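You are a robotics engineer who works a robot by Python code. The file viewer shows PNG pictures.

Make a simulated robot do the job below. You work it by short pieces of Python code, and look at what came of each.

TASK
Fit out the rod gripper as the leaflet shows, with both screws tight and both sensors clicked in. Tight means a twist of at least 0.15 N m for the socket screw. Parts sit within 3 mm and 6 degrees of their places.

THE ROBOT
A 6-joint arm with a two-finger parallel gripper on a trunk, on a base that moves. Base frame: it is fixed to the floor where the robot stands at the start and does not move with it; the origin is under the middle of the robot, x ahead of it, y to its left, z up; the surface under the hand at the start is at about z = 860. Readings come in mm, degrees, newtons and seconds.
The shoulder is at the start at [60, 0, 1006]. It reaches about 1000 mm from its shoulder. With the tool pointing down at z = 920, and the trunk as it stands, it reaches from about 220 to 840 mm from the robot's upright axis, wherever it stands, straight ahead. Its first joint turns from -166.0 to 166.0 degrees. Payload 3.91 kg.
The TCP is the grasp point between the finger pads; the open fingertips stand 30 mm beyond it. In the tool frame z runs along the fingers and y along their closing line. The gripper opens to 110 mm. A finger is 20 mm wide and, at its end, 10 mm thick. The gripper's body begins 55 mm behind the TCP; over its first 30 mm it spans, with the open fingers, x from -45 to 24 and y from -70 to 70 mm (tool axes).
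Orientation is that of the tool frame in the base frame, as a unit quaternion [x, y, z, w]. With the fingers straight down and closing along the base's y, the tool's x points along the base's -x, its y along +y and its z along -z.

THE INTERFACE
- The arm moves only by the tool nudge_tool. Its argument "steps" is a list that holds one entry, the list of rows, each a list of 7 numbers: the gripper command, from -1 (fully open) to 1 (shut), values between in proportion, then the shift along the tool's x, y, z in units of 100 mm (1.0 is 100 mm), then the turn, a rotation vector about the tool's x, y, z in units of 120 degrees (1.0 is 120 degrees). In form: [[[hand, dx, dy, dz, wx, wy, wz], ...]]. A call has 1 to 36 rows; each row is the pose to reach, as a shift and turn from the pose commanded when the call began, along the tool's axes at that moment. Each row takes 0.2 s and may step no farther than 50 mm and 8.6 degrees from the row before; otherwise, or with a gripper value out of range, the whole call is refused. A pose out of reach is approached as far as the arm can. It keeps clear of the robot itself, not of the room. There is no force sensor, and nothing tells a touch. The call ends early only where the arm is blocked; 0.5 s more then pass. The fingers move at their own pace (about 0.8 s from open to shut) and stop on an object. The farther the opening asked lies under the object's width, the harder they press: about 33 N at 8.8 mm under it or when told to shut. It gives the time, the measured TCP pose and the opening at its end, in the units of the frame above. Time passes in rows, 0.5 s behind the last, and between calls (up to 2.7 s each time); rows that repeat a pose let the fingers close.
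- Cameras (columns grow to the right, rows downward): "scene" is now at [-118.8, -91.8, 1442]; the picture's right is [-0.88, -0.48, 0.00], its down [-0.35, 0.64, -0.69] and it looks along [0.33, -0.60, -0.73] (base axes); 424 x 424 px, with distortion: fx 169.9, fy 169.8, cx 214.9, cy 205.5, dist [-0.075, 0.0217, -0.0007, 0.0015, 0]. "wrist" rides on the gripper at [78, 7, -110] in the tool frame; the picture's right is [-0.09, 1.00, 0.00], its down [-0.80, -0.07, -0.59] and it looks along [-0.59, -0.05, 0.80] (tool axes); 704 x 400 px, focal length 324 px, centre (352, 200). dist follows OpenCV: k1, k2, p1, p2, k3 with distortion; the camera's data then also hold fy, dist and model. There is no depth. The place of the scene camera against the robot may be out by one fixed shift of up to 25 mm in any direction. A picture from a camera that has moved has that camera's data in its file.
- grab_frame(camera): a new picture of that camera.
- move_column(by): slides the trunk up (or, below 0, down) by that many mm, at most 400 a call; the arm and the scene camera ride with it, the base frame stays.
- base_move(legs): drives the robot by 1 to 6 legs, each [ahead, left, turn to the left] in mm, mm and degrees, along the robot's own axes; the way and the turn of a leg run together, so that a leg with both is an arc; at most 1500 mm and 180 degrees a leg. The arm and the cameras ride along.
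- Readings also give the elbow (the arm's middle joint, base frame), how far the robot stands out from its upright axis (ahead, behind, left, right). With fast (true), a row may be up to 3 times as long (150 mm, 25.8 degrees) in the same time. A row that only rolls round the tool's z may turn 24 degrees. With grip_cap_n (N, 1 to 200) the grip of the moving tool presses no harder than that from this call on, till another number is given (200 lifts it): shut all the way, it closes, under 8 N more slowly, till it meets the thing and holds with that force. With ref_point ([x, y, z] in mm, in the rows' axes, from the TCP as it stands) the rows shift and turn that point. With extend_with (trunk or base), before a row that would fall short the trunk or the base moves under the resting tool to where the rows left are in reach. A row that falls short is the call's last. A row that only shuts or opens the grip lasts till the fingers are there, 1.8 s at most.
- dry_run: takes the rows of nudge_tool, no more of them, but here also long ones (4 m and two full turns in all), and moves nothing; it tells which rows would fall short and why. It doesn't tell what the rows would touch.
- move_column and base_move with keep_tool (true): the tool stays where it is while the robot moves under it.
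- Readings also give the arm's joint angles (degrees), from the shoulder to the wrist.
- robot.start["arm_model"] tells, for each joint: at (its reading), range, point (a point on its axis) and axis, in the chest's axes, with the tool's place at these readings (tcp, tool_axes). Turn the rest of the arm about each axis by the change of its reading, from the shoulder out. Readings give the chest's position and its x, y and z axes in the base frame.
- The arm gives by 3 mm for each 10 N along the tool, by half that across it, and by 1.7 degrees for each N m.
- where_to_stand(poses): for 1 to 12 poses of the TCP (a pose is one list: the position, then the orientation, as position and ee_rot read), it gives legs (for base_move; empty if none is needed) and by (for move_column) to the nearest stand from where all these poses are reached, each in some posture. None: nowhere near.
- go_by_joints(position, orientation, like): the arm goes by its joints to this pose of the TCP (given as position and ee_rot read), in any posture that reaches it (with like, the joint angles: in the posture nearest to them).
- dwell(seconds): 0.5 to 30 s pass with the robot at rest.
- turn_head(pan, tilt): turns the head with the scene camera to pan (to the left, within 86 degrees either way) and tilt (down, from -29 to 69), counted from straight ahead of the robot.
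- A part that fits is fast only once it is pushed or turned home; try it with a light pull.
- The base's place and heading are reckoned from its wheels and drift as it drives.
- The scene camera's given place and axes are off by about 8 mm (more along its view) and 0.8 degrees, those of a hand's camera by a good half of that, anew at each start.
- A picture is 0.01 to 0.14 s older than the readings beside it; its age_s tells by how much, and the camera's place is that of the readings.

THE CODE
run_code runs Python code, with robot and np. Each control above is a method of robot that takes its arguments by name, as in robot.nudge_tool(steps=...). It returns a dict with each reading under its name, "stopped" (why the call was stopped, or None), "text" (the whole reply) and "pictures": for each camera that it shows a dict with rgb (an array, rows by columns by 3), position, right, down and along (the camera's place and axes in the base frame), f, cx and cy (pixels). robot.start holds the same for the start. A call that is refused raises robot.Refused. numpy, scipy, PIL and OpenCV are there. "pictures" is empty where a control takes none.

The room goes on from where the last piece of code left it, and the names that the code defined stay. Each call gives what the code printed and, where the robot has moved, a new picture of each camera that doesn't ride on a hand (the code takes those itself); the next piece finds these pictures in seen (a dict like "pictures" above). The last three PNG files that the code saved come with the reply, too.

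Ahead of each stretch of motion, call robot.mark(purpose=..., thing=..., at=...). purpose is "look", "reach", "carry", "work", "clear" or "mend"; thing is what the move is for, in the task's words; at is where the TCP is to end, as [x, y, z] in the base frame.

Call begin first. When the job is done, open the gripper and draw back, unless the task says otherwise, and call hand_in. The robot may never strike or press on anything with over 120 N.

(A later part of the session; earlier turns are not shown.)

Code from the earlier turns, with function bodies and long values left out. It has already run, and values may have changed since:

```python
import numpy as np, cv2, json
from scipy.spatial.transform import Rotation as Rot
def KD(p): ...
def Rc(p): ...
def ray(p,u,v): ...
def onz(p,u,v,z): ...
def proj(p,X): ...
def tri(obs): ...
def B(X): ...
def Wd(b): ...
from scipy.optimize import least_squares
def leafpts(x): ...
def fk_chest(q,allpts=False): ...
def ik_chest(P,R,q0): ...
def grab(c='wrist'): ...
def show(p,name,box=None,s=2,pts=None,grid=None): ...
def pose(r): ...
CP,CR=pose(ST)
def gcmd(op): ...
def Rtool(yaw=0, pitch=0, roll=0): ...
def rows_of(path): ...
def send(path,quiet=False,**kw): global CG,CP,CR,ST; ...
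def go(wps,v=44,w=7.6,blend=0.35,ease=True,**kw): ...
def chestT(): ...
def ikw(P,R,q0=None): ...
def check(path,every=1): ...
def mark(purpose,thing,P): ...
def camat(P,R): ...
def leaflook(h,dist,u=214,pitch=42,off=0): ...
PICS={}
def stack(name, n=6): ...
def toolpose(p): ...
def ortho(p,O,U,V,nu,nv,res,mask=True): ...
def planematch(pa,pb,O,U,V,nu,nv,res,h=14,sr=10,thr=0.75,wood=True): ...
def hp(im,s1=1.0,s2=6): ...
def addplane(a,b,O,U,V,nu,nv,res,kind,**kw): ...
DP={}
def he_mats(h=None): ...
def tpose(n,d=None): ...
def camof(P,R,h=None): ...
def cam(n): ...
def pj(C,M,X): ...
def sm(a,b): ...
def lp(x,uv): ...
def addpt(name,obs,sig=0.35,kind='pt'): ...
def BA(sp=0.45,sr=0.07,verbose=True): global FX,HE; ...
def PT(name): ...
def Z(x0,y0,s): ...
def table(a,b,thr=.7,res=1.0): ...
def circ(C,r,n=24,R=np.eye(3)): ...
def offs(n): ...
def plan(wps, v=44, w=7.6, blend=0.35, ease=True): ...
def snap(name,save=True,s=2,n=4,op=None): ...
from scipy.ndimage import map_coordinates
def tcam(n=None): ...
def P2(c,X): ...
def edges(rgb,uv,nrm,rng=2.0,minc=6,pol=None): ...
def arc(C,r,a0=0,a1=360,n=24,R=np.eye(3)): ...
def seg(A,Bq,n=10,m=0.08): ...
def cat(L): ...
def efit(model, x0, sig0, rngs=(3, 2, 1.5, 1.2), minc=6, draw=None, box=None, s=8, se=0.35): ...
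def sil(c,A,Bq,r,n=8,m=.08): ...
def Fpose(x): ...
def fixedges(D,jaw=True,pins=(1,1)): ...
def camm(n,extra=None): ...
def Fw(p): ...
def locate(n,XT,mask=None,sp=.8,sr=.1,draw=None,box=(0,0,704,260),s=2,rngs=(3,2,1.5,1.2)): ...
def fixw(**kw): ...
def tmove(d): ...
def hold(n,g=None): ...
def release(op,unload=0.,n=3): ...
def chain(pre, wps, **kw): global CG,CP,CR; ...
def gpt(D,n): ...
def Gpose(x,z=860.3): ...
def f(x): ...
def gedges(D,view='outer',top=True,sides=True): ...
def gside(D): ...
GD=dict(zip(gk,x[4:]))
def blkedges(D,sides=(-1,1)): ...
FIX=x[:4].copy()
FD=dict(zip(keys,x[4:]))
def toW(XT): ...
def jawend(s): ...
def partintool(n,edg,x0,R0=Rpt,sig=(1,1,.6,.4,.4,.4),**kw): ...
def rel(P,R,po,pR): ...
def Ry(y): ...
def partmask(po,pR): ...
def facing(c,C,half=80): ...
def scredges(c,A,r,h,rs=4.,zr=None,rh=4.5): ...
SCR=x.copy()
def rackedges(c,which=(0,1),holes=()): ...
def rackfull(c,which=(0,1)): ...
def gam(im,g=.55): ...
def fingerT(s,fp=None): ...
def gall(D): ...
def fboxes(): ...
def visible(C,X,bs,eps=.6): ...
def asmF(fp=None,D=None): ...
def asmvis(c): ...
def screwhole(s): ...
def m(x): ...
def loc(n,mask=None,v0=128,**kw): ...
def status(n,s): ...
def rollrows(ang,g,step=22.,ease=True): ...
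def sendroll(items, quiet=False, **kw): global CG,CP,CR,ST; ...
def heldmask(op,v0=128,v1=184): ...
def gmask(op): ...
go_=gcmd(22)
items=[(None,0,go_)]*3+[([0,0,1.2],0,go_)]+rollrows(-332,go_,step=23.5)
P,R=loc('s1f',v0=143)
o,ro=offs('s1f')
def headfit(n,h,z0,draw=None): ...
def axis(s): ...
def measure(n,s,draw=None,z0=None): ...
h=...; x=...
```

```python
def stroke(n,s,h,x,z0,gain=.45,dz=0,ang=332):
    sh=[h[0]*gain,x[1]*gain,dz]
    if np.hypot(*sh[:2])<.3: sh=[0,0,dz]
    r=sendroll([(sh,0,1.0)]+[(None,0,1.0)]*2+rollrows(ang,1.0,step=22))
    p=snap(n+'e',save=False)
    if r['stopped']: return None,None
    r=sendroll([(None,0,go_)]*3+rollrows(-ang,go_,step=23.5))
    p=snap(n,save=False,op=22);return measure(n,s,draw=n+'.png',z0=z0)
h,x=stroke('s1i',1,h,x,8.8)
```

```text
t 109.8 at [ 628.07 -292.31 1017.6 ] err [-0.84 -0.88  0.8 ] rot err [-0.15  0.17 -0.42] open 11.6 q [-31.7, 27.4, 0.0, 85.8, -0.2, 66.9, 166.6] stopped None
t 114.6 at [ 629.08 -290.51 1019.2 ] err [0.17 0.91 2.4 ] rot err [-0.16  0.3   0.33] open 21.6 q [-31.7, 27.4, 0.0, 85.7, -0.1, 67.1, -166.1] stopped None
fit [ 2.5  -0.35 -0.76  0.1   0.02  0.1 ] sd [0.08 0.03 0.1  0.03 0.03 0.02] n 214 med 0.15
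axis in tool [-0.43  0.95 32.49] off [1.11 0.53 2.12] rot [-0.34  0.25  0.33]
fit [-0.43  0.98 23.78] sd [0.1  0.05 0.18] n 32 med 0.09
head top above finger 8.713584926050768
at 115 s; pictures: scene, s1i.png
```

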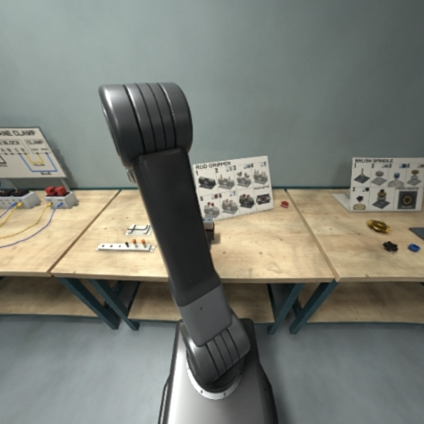

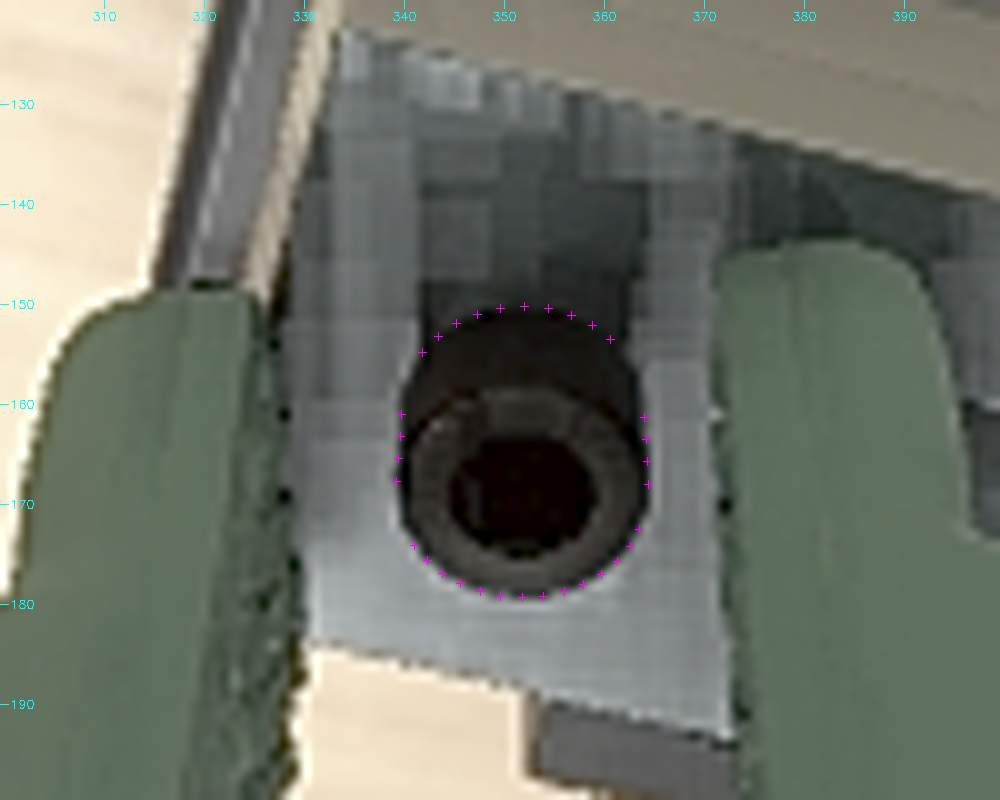

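```python
def lag(n,s=1):
    P,R=loc(n,v0=143,sr=.25);o,ro=offs(n);h=R.T@(axis(s)-P);print(n,'axis',h,'off',B(o),'rot',B(np.degrees(ro)),'raw',np.degrees(Rot.from_matrix(PICS[n]['TR']@PICS[n]['CR'].T).as_rotvec())[2].round(2))
for n in ('s1e','s1ge','s1he','s1ie'): lag(n)
sh=[h[0]*.45,x[1]*.45,0.7]
r=sendroll([(sh,0,1.0)]+[(None,0,1.0)]*2+rollrows(130,1.0,step=20))
p=snap('s1j1',save=False);lag('s1j1')
r=sendroll(rollrows(90,1.0,step=15))
p=snap('s1j2',save=False);lag('s1j2')
im=np.hstack([gam(PICS[n]['rgb'],.45)[135:195,320:380] for n in ('s1j1','s1j2')]);show(im,'a.png',s=11)
```

```text
fit [ 1.97 -1.2   0.41 -0.12  0.17  0.11] sd [0.16 0.08 0.18 0.1  0.12 0.08] n 63 med 0.14
s1e axis [ 0.07 -0.05 35.4 ] off [1.53 0.13 3.83] rot [-0.47 -0.07  0.16] raw 0.05
fit [ 1.38  0.27 -0.45 -0.06  0.11  0.09] sd [0.15 0.08 0.16 0.1  0.12 0.08] n 63 med 0.12
s1ge axis [-0.55 -0.02 31.64] off [ 1.45 -0.04  1.28] rot [-0.23  0.16 -0.09] raw -0.18
fit [ 2.17  0.23  0.48 -0.07  0.16 -0.04] sd [0.18 0.09 0.2  0.1  0.12 0.08] n 57 med 0.12
s1he axis [-0.81  0.01 31.29] off [ 2.06 -0.03  0.91] rot [-0.51  0.27  0.01] raw 0.05
fit [ 1.26 -0.45  0.81  0.02  0.15  0.13] sd [0.17 0.08 0.18 0.1  0.12 0.07] n 62 med 0.12
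s1ie axis [-0.15  0.05 32.01] off [ 0.98 -0.3   1.64] rot [-0.46  0.1  -0.3 ] raw -0.43
t 117.6 at [ 628.27 -292.4  1018.6 ] err [-0.59 -0.5   2.5 ] rot err [-0.02  0.16  0.52] open 12.2 q [-31.5, 27.4, 0.0, 85.7, 0.0, 67.0, -36.6] stopped None
fit [-0.91 -0.48 -0.89  0.01 -0.22  0.37] sd [0.09 0.04 0.16 0.04 0.06 0.07] n 144 med 0.21
s1j1 axis [-1.11 -0.24 32.42] off [ 0.31 -1.32  2.75] rot [0.28 0.06 0.77] raw 0.4
t 119.4 at [ 628.44 -292.78 1016.8 ] err [-0.43 -0.87  0.7 ] rot err [ 0.02 -0.11  0.08] open 12.1 q [-31.6, 27.2, 0.0, 86.0, 0.0, 66.6, 54.0] stopped None
fit [-0.62 -1.08 -1.51 -0.02 -0.04  0.08] sd [0.04 0.09 0.11 0.04 0.04 0.03] n 206 med 0.22
s1j2 axis [-1.68 -0.05 31.61] off [-0.86  0.36  1.93] rot [ 0.17 -0.4   0.15] raw 0.07
at 119 s; pictures: scene, a.png
```

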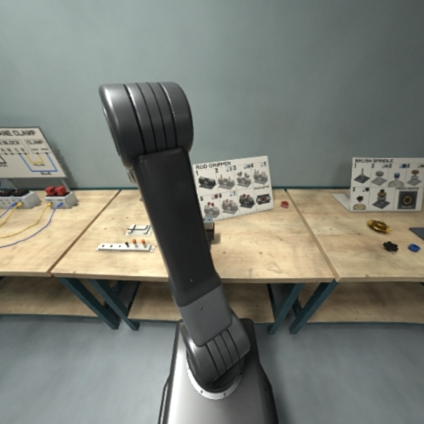

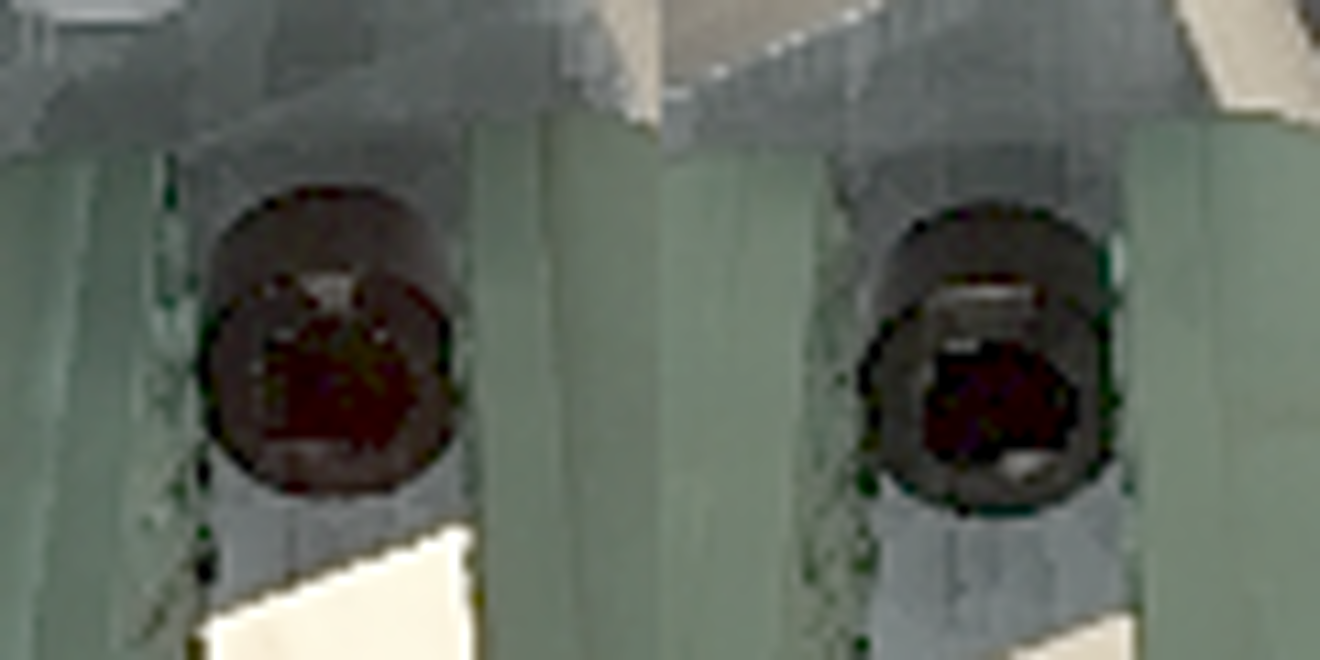

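```python
def hexang(n,z0=None,draw=False):
    p=PICS[n];c=tcam(n);g=gam(p['rgb'],.5).astype(float).mean(2)
    P,R=tpose(n);s=1 if B(P)[1]>-378 else -1;h=R.T@(axis(s)-P)
    c2=dict(c);c2['rgb']=gam(p['rgb'],.5)
    def m(x):
        A=np.array([x[0],x[1],h[2]-(z0 or 8.3)])
        return [(c2,*cat([arc(A+[0,0,.5],6.36,125,235,14),arc(A+[0,0,8.3],6.36,-45,45,10)]))]
    import io,contextlib
    with contextlib.redirect_stdout(io.StringIO()): x=efit(m,[h[0],h[1]],[1,1],minc=4)
    A=np.array([x[0],x[1],h[2]-(z0 or 8.3)])
    # top view of the head, in the body's axes
    N=161;t=(np.arange(N)-80)*.1;a,b=np.meshgrid(t,t)
    o,RF=Fpose(FIX);X=A+(np.stack([-b,-a,0*a],-1)@(R.T@RF).T)
    uv=P2(c,X);return map_coordinates(g,[uv[...,1],uv[...,0]],order=3)
p=snap('s1j2b',save=False,n=20);DP['s1j2b']=DP['s1j2']
ims=[hexang(n,z) for n,z in (('s1f',12.2),('s1g',11),('s1h',9.9),('s1i',8.7),('s1j1',8.3),('s1j2b',8.2))]
def nrm(i): lo,hi=np.percentile(i[45:115,45:115],[1,99]);return np.clip((i-lo)/(hi-lo+1e-6)*220,0,255)
show(np.vstack([np.hstack([nrm(i) for i in ims[:3]]),np.hstack([nrm(i) for i in ims[3:]])])[...,None].repeat(3,2),'a.png',s=3)
for n in ('s1j1','s1j2b'):
    P,R=tpose(n);h=R.T@(axis(1)-P);headfit(n,h,h[2]-8.3)
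```

```text
fit [-1.13 -0.09 24.2 ] sd [0.1  0.06 0.18] n 30 med 0.12
head top above finger 8.21710589360865
fit [-1.72 -0.08 23.56] sd [0.1  0.07 0.18] n 28 med 0.12
head top above finger 8.051960856169742
at 119 s; pictures: a.png
```

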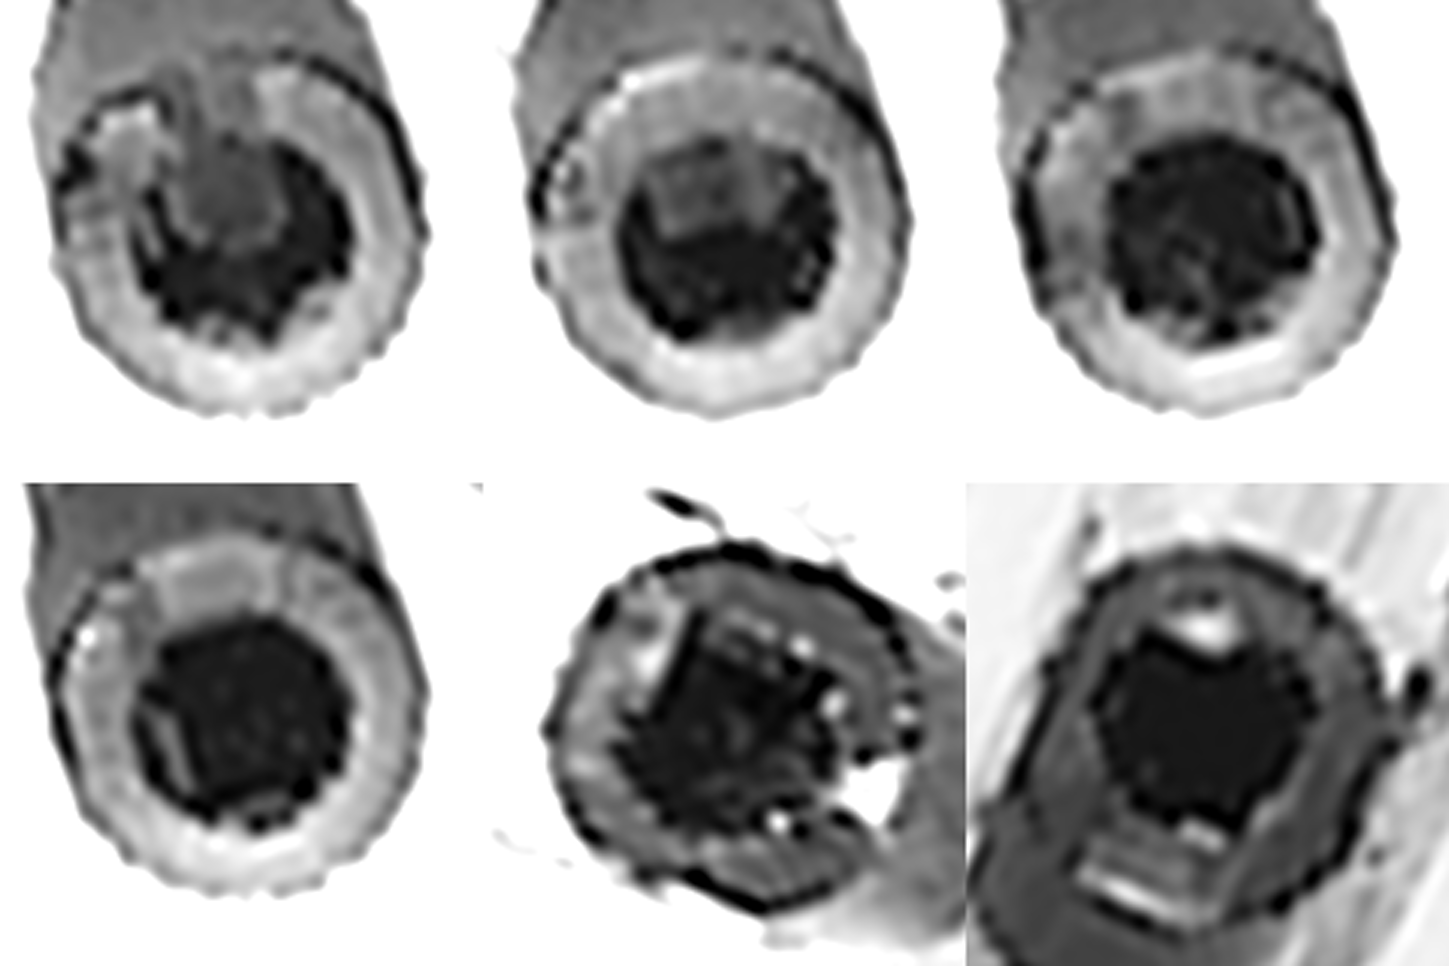

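```python
r=sendroll(rollrows(45,1.0,step=12))
p=snap('s1j3',save=False,n=16);lag('s1j3')
def hexshow(ns,name='a.png'):
    ims=[nrm(hexang(n,8.1)) for n in ns]
    top=np.hstack(ims)[...,None].repeat(3,2)
    bot=np.hstack([cv2.resize(gam(PICS[n]['rgb'],.45)[145:190,327:372],(161,161),interpolation=cv2.INTER_CUBIC) for n in ns])
    show(np.vstack([top,bot]),name,s=3)
hexshow(['s1j1','s1j2b','s1j3'])
P,R=tpose('s1j3');h=R.T@(axis(1)-P);headfit('s1j3',h,h[2]-8.1)
```

```text
t 120.8 at [ 627.58 -291.67 1017.4 ] err [-1.28  0.23  1.3 ] rot err [-0.11  0.03  0.29] open 12.3 q [-31.6, 27.4, 0.0, 85.8, 0.0, 66.9, 98.7] stopped None
fit [-0.21  0.66 -0.41 -0.35 -0.04  0.02] sd [0.08 0.16 0.31 0.08 0.09 0.04] n 105 med 0.16
s1j3 axis [-1.39  0.11 31.69] off [0.02 1.16 2.01] rot [-0.28 -0.4   0.39] raw 0.37
fit [-1.42 -0.09 23.96] sd [0.1  0.06 0.18] n 30 med 0.13
head top above finger 7.723477465661585
at 121 s; pictures: scene, a.png
```

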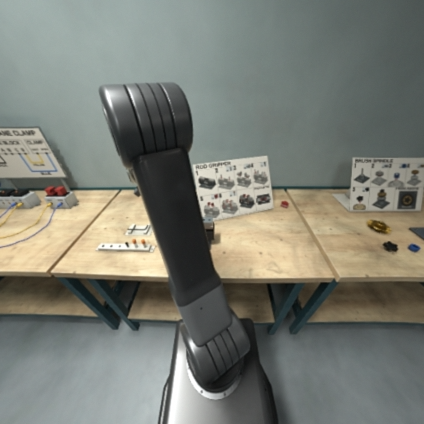

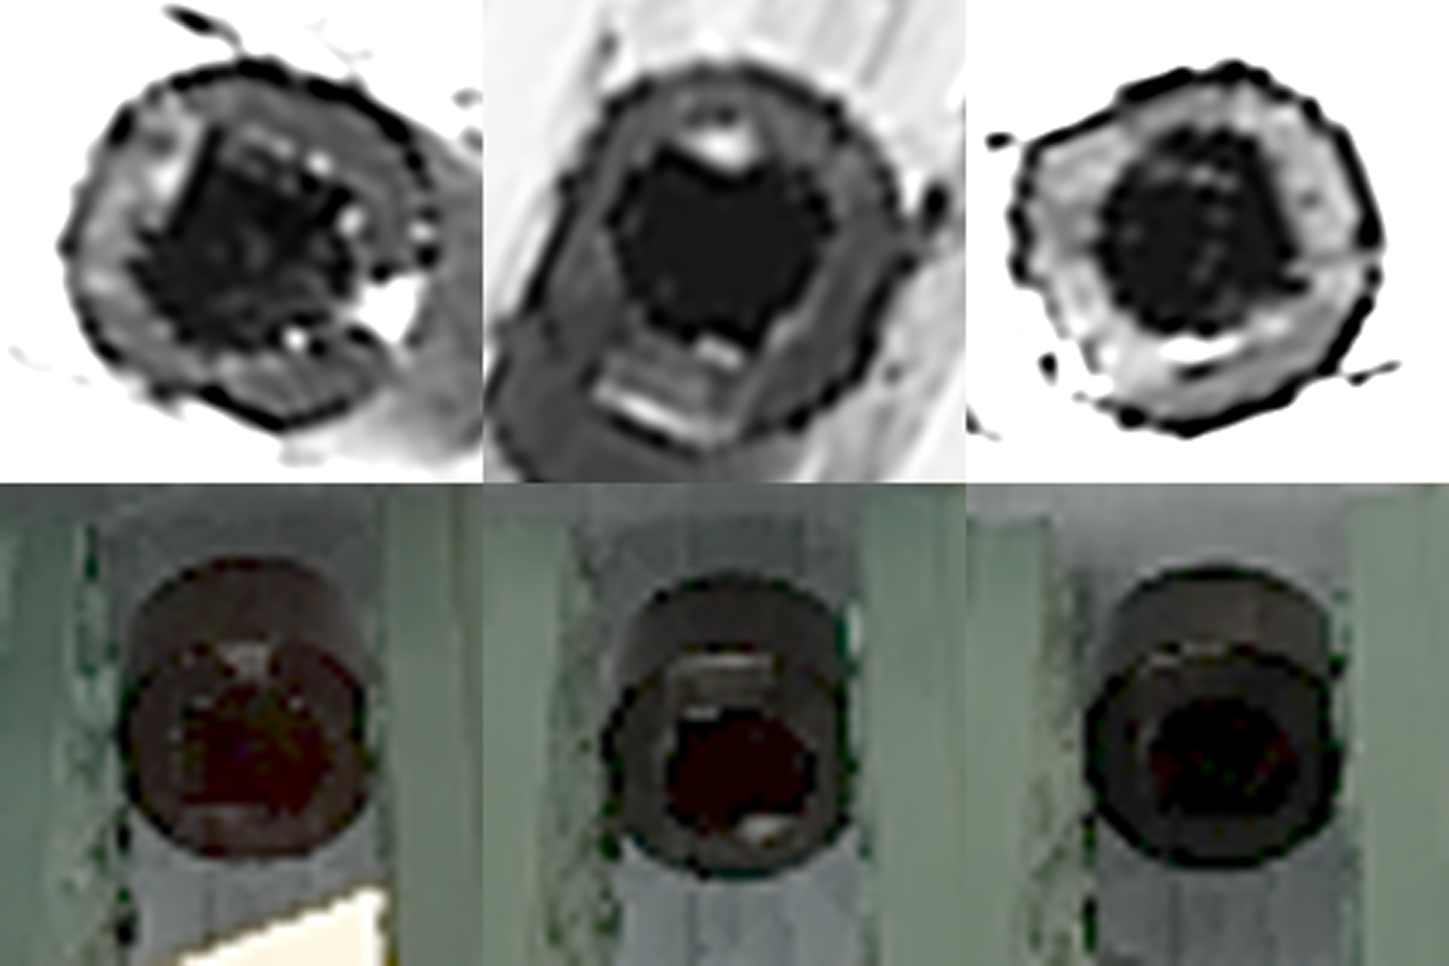

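```python
r=sendroll(rollrows(60,1.0,step=10))
q0=grab()
p=snap('s1j4',save=False,n=6);lag('s1j4')
r=sendroll([(None,0,go_)]*3)
p=snap('s1j5',save=False,n=6,op=22);lag('s1j5')
def imgrot(pa,pb,op=24):
    # yaw change of the hand between two nearly equal views, from far-off features
    ga,gb=[cv2.cvtColor(x['rgb'],cv2.COLOR_RGB2GRAY) for x in (pa,pb)]
    mk=cv2.erode(heldmask(op,120)*gmask(12),np.ones((19,19),np.uint8))
    pts=cv2.goodFeaturesToTrack(ga,300,.01,8,mask=mk)
    nx,st,er=cv2.calcOpticalFlowPyrLK(ga,gb,pts,None,winSize=(15,15),maxLevel=2)
    a,b=pts[st[:,0]==1,0],nx[st[:,0]==1,0]
    P,R=tpose(pa['name']);c=camof(P,R);o,RF=Fpose(FIX)
    X=np.array([onz(c,u,v,860.3) for u,v in a]);bx=B(X)
    f=(X-o)@RF
    C=RF.T@(c['position']-o)
    ok=visible(C,f,fboxes()+[(np.array([-68,-90,-104.]),np.array([68,90,-92.]))],eps=-4)&(bx[:,0]>440)&(bx[:,0]<1000)
    def g(x):
        c2=camof(P+x[:3],Rot.from_rotvec(np.radians(x[3:])).as_matrix()@R)
        return np.r_[((P2(c2,X[ok])-b[ok])/.15).ravel(),x/[1,1,1,.15,.15,2]]
    s=least_squares(g,np.zeros(6),loss='soft_l1');print('moved',B(s.x[:3]),'turned',B(s.x[3:]),'n',ok.sum(),'med',np.median(np.abs(s.fun))*.15)
for n in PICS: PICS[n]['name']=n
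imgrot(PICS['s1j4'],q0);imgrot(PICS['s1j4'],PICS['s1j5'])
hexshow(['s1j3','s1j4','s1j5'])
P,R=tpose('s1j5');h=R.T@(axis(1)-P);headfit('s1j5',h,h[2]-8.1)
```

```text
t 122.6 at [ 627.43 -292.3  1016.9 ] err [-1.44 -0.39  0.8 ] rot err [-0.16  0.16  0.19] open 12.3 q [-31.7, 27.4, 0.0, 85.9, -0.2, 66.8, 158.9] stopped None
fit [ 1.37 -0.96  0.49 -0.03  0.19  0.08] sd [0.19 0.11 0.3  0.15 0.2  0.1 ] n 45 med 0.16
s1j4 axis [-0.7   0.04 31.61] off [1.29 0.63 1.93] rot [-0.48  0.01  0.28] raw 0.2
t 123.7 at [ 628.05 -292.45 1017.7 ] err [-0.81 -0.54  1.6 ] rot err [0.32 0.   0.19] open 21.9 q [-31.4, 27.3, 0.0, 85.9, 0.3, 66.7, 158.5] stopped None
fit [ 2.67 -0.54 -0.07 -0.14  0.21  0.08] sd [0.2  0.11 0.33 0.12 0.14 0.09] n 45 med 0.21
s1j5 axis [-0.14  0.09 31.69] off [0.95 0.01 2.02] rot [-0.11  0.07  0.23] raw 0.15
moved [-0.13 -0.08  0.06] turned [ 0.05 -0.05 -0.  ] n 123 med 0.11396997596902736
moved [-0.89 -0.45  0.11] turned [ 0.41 -0.11 -0.14] n 126 med 0.23301683278435803
fit [-0.17 -0.11 23.84] sd [0.1  0.06 0.19] n 32 med 0.16
head top above finger 7.845282798956294
at 124 s; pictures: scene, a.png
```

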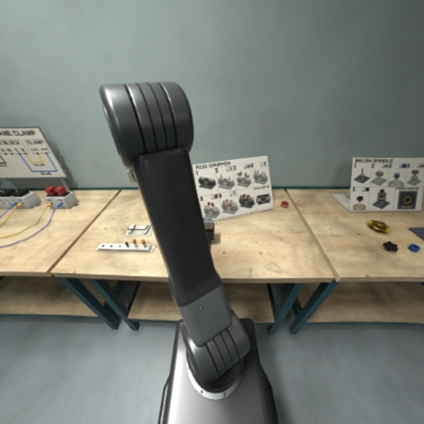

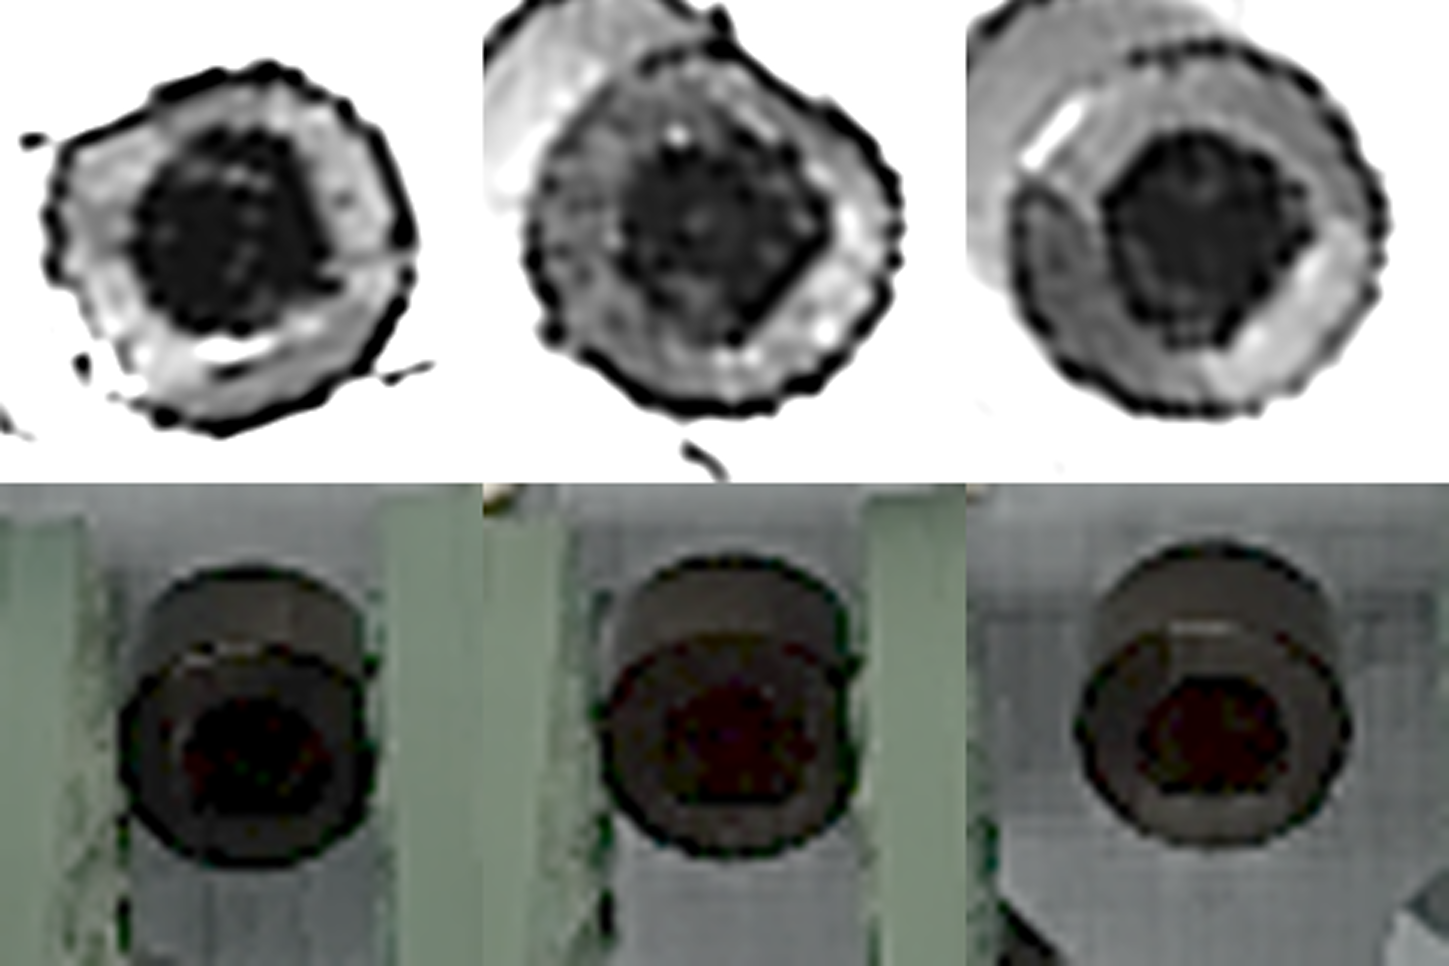

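```python
import io,contextlib
def quiet(f,*a,**k):
    with contextlib.redirect_stdout(io.StringIO()): return f(*a,**k)
def height(n,s,z0):
    P,R=quiet(loc,n,v0=143,sr=.2);h=R.T@(axis(s)-P);c=tcam(n);c['rgb']=gam(c['rgb'],.6);out=[]
    for part in (0,1):
        def m(x):
            A=np.array([h[0],x[0],x[1]])
            return [(c,*(arc(A+[0,0,.5],6.36,125,235,20) if part==0 else arc(A+[0,0,8.3],6.36,-50,50,20)))]
        x=quiet(efit,m,[h[1],h[2]-z0],[1,3],minc=4);out.append(h[2]-x[1])
    print(n,np.round(out,2))
for n,z in (('s1e',12.2),('s1ge',11),('s1he',9.9),('s1ie',8.7),('s1j4',8),('s1j5',8),('s1f',12.2),('s1g',11),('s1h',9.9),('s1i',8.7)): height(n,1,z)
im=np.hstack([gam(PICS[n]['rgb'],.6)[105:200,305:395] for n in ('s1he','s1ie','s1j4')]);show(im,'a.png',s=5)
```

```text
s1e [11.75 10.05]
s1ge [10.64 10.18]
s1he [9.52 9.43]
s1ie [8.49 8.5 ]
s1j4 [7.81 8.02]
s1j5 [7.84 8.06]
s1f [12.27 10.96]
s1g [11.   10.59]
s1h [9.93 9.89]
s1i [8.75 8.71]
at 124 s; pictures: a.png
```

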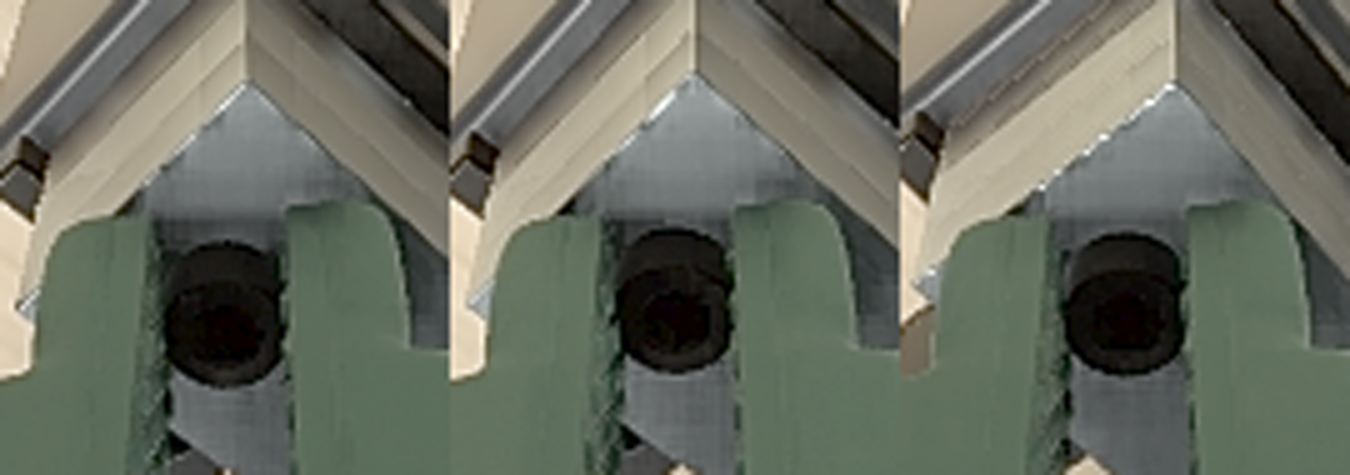

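```python
show(gam(PICS['s1a']['rgb'],.55),'a.png',box=(80,0,240,185),s=6,grid=10)
show(gam(PICS['fix1']['rgb'],.55),'b.png',box=(540,115,700,195),s=9,grid=10)
show(gam(PICS['rack1']['rgb'],.55),'c.png',box=(335,155,470,230),s=10,grid=10)
```

```text
at 124 s; pictures: a.png, b.png, c.png
```

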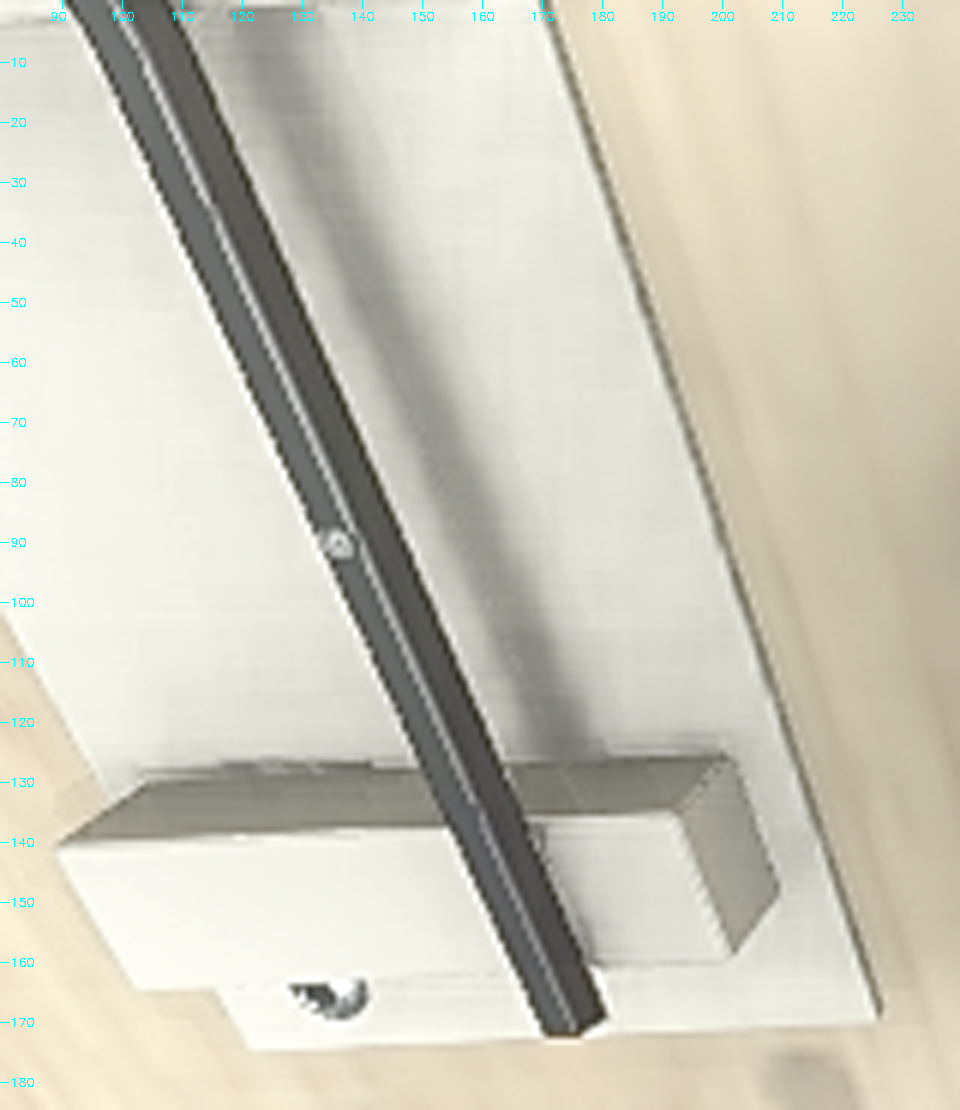

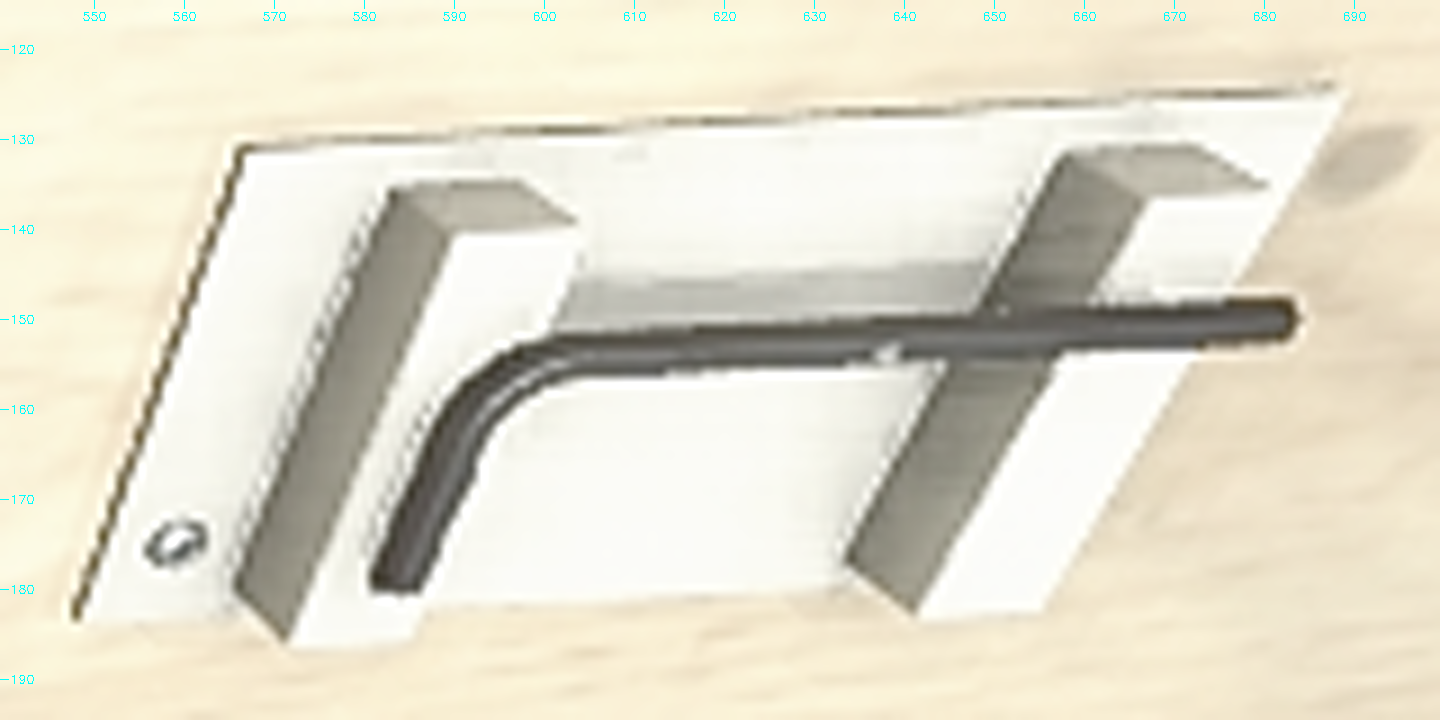

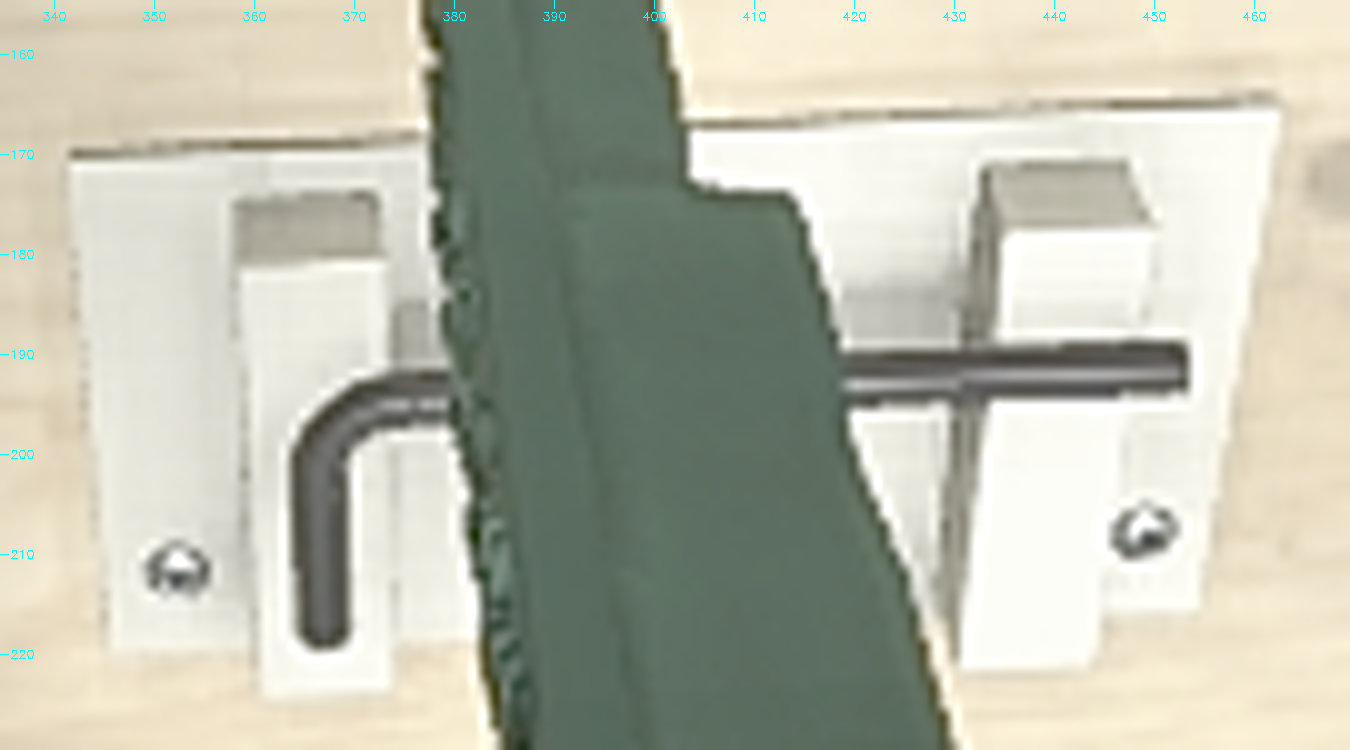

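```python
g=gcmd(28)
G=Wd([SCR[0]-1.2,SCR[1],925.3-1.8])
mark('reach','socket screw',G)
def yawof(R): v=B(-R[:,0]);return np.degrees(np.arctan2(v[1],v[0]))
y0=yawof(CR);print(y0)
path=plan([(CP+[0,0,22],Rtool(y0+8),g,15),(Wd([610,-205,1035]),Rtool(-40),g),(G+[0,0,55],Rtool(45),g),(G+[0,0,25],Rtool(60),g),(G,Rtool(60),g,15)],w=8.3);check(path,5)
r=send(path)
p=snap('s2a')
c=cam('s2a')
def rackfull2(c):
    a=Wd([SCR[0],SCR[1],SCR[7]]);b=Wd([SCR[2],SCR[3],SCR[7]]);d=(b-a)/np.linalg.norm(b-a)
    return cat([rackedges(c,(0,)),arc(b,4.6,n=16),arc(b+40*d,6.5,n=16)])
P,R=locate('s2a',rackfull2(c),sp=1.5,rngs=(6,4,2,1.5,1.2),draw='a.png',box=(260,50,460,260),s=5)
hs=R.T@(Wd([SCR[0],SCR[1],SCR[4]])-P);print(B(P),B(offs('s2a')[0]),hs)
```

```text
-126.99999999999996
0 [ 629. -292. 1021.] [-32.  27.   0.  85.   0.  67. 157.] 0.0
5 [ 622. -259. 1037.] [-35.  27.   0.  83.   0.  70. 125.] 0.0
10 [ 612. -215. 1035.] [-40.  29.   0.  80.   0.  71.  89.] 0.0
15 [ 597. -165. 1014.] [-46.  32.   0.  79.   0.  69.  55.] 0.0
20 [ 580. -113.  987.] [-51.  36.   0.  77.   0.  67.  19.] 0.0
25 [574. -96. 928.] [-52.  42.   0.  79.   0.  59.  -7.] 0.0
26 [574. -96. 924.] [-52.  42.   0.  79.   0.  59.  -7.] 0.0
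t 129.5 at [573.57 -95.73 923.9 ] err [-0.58  0.62  0.4 ] rot err [-0.17  0.15 -0.07] open 28.4 q [-52.4, 42.2, 0.0, 78.9, 0.1, 59.1, -7.2] stopped None
fit [-0.5  -1.59  1.38 -0.01 -0.    0.  ] sd [0.32 0.12 0.56 0.1  0.1  0.1 ] n 42 med 0.11
[575.14 -96.91 925.59] [ 0.99 -0.56  2.09] [-0.62  0.01 23.28]
at 130 s; pictures: scene, s2a.png, a.png
```

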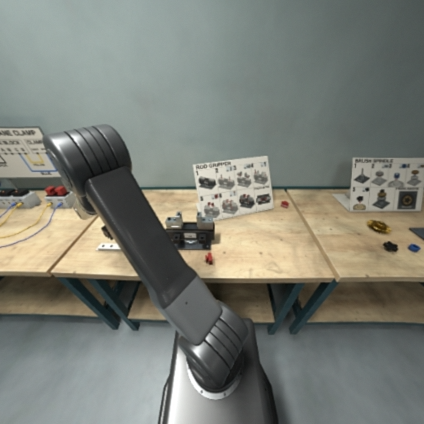

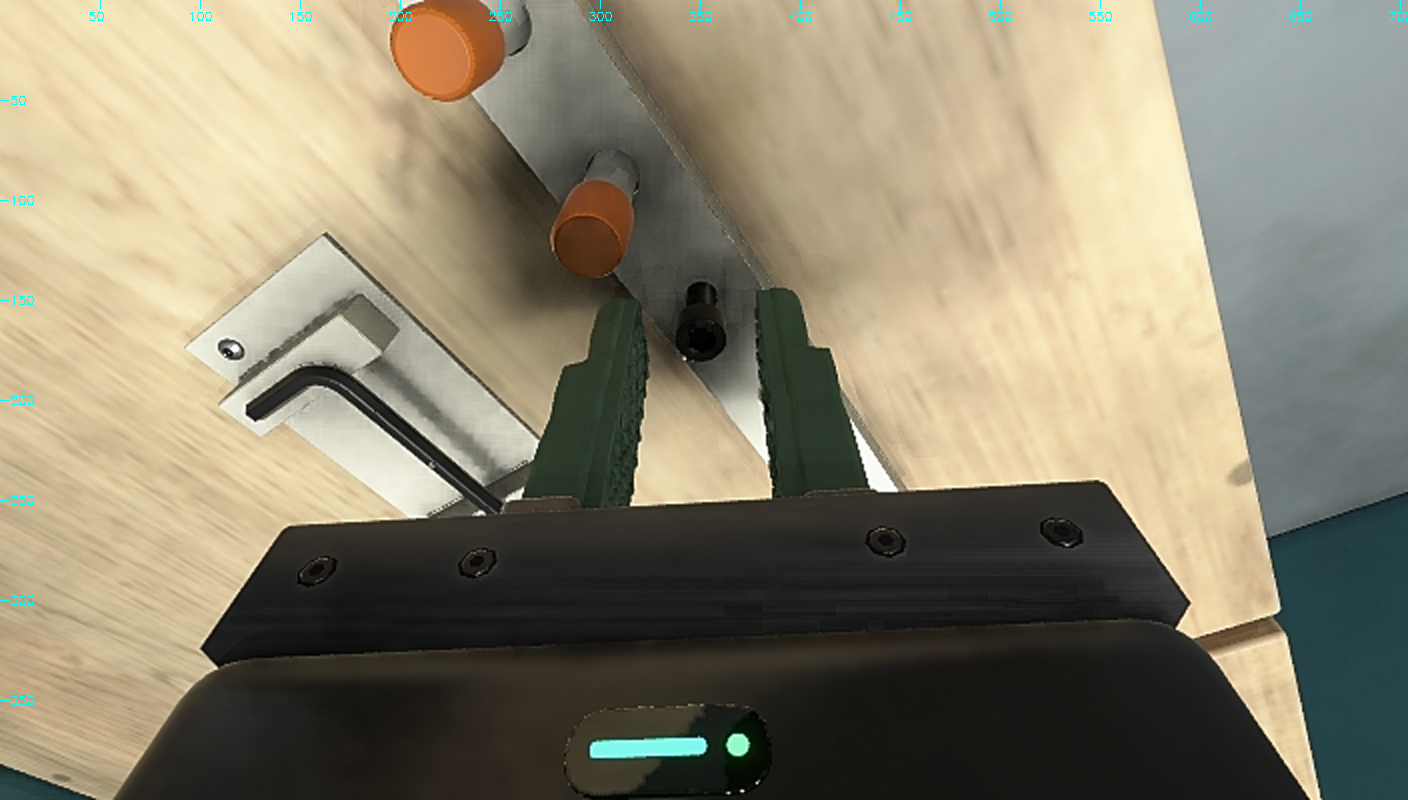

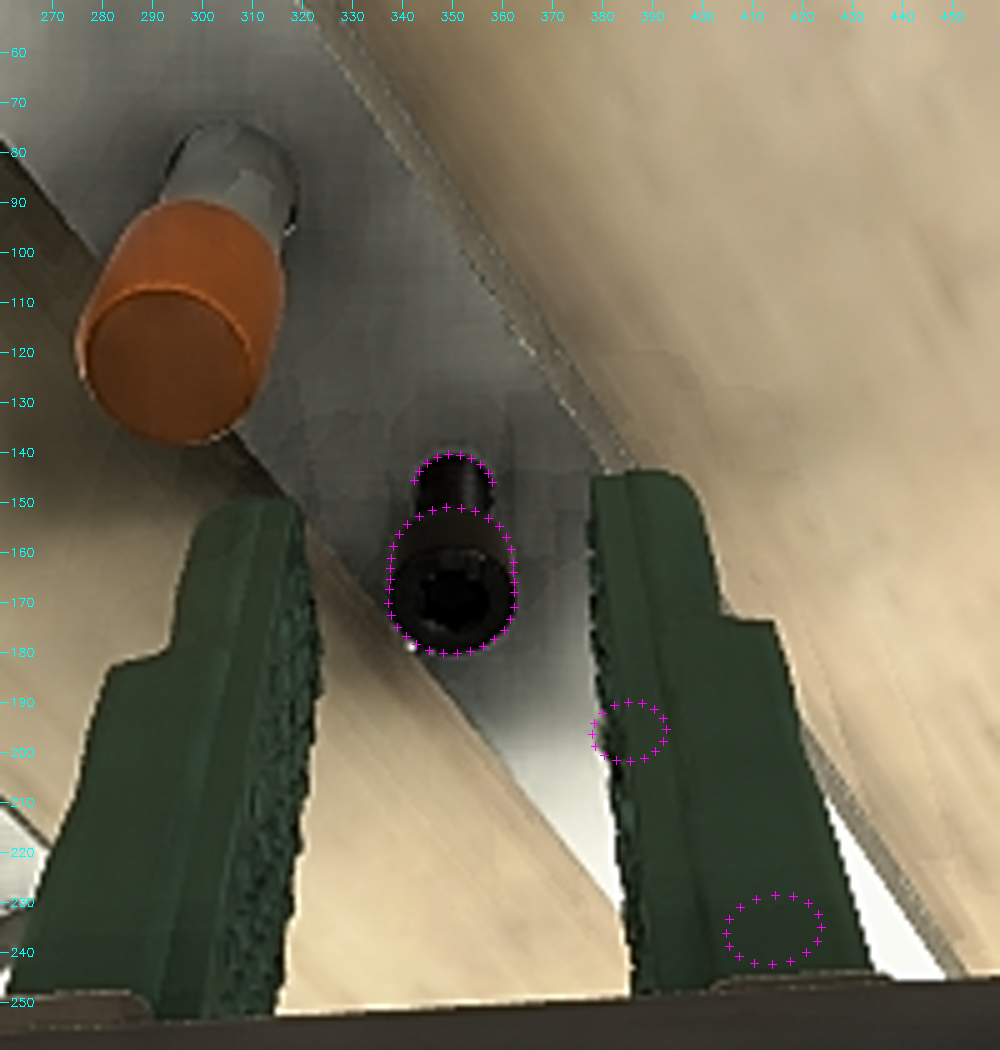

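```python
H=axis(-1);P=np.array([H[0],H[1],1056.])+Wd([-0.8,0,0])
P1=tmove([-0.3,0,0])
path=chain([(P1,CR,1.0)]*4,[(P1+[0,0,34],CR,1,20),(Wd([576,-130,1020]),Rtool(82),1),(Wd([578,-280,1075]),Rtool(118),1),(Wd([590,-430,1082]),Rtool(156),1),(P,Rtool(177),1,25)],w=8.2);check(path,5)
mark('carry','socket screw',np.array([H[0],H[1],1022]))
r=send(path)
p=snap('s2c')
P,R=loc('s2c',v0=128);h=R.T@(screwhole(-1)-P);print('hole in tool',h,R.T@(axis(-1)-P),B(offs('s2c')[0]))
c=tcam('s2c')
def m(x):
    A=np.array([x[0],x[1],23.2]);E=np.array([x[3],x[2],59.8])
    return [(c,*cat([arc(A+[0,0,.5],6.36,110,250,12),arc(A+[0,0,8.3],6.36,-50,50,8),arc(E,3.86,-60,60,8)]+sil(c,E,E+(A-E)*.45,3.86,6)))]
xs=efit(m,[0,-.2,-.2,0],[1,1,1,1],draw='b.png',box=(320,110,380,190),s=12)
```

```text
0 [574. -96. 924.] [-52.  42.   0.  79.   0.  59.  -7.] 0.0
5 [574. -96. 947.] [-52.  40.   0.  78.   0.  62.  -7.] 0.0
10 [ 577. -187. 1041.] [-45.  27.   0.  82.   0.  71. -50.] 0.0
15 [ 583. -349. 1078.] [ -28.   16.    0.   90.    0.   73. -107.] 0.0
20 [ 620. -459. 1059.] [ -11.   19.    0.   90.    0.   71. -163.] 0.0
21 [ 624. -463. 1056.] [ -11.   20.    0.   90.    0.   71. -166.] 0.0
t 135.4 at [ 623.62 -461.63 1057.2 ] err [-0.43  1.86  1.2 ] rot err [ 0.18 -0.18  0.18] open 11.3 q [-11.1, 19.2, 0.0, 90.0, 0.2, 70.6, -165.6] stopped None
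fit [ 1.83 -0.55 -1.28  0.03  0.04  0.05] sd [0.06 0.07 0.11 0.03 0.04 0.02] n 260 med 0.21
hole in tool [ 0.14  0.34 71.06] [ 0.19  0.76 71.06] [0.66 0.65 1.5 ]
fit [-0.71 -0.2  -0.59 -0.95] sd [0.07 0.09 0.07 0.1 ] n 39 med 0.16
at 135 s; pictures: scene, s2c.png, b.png
```

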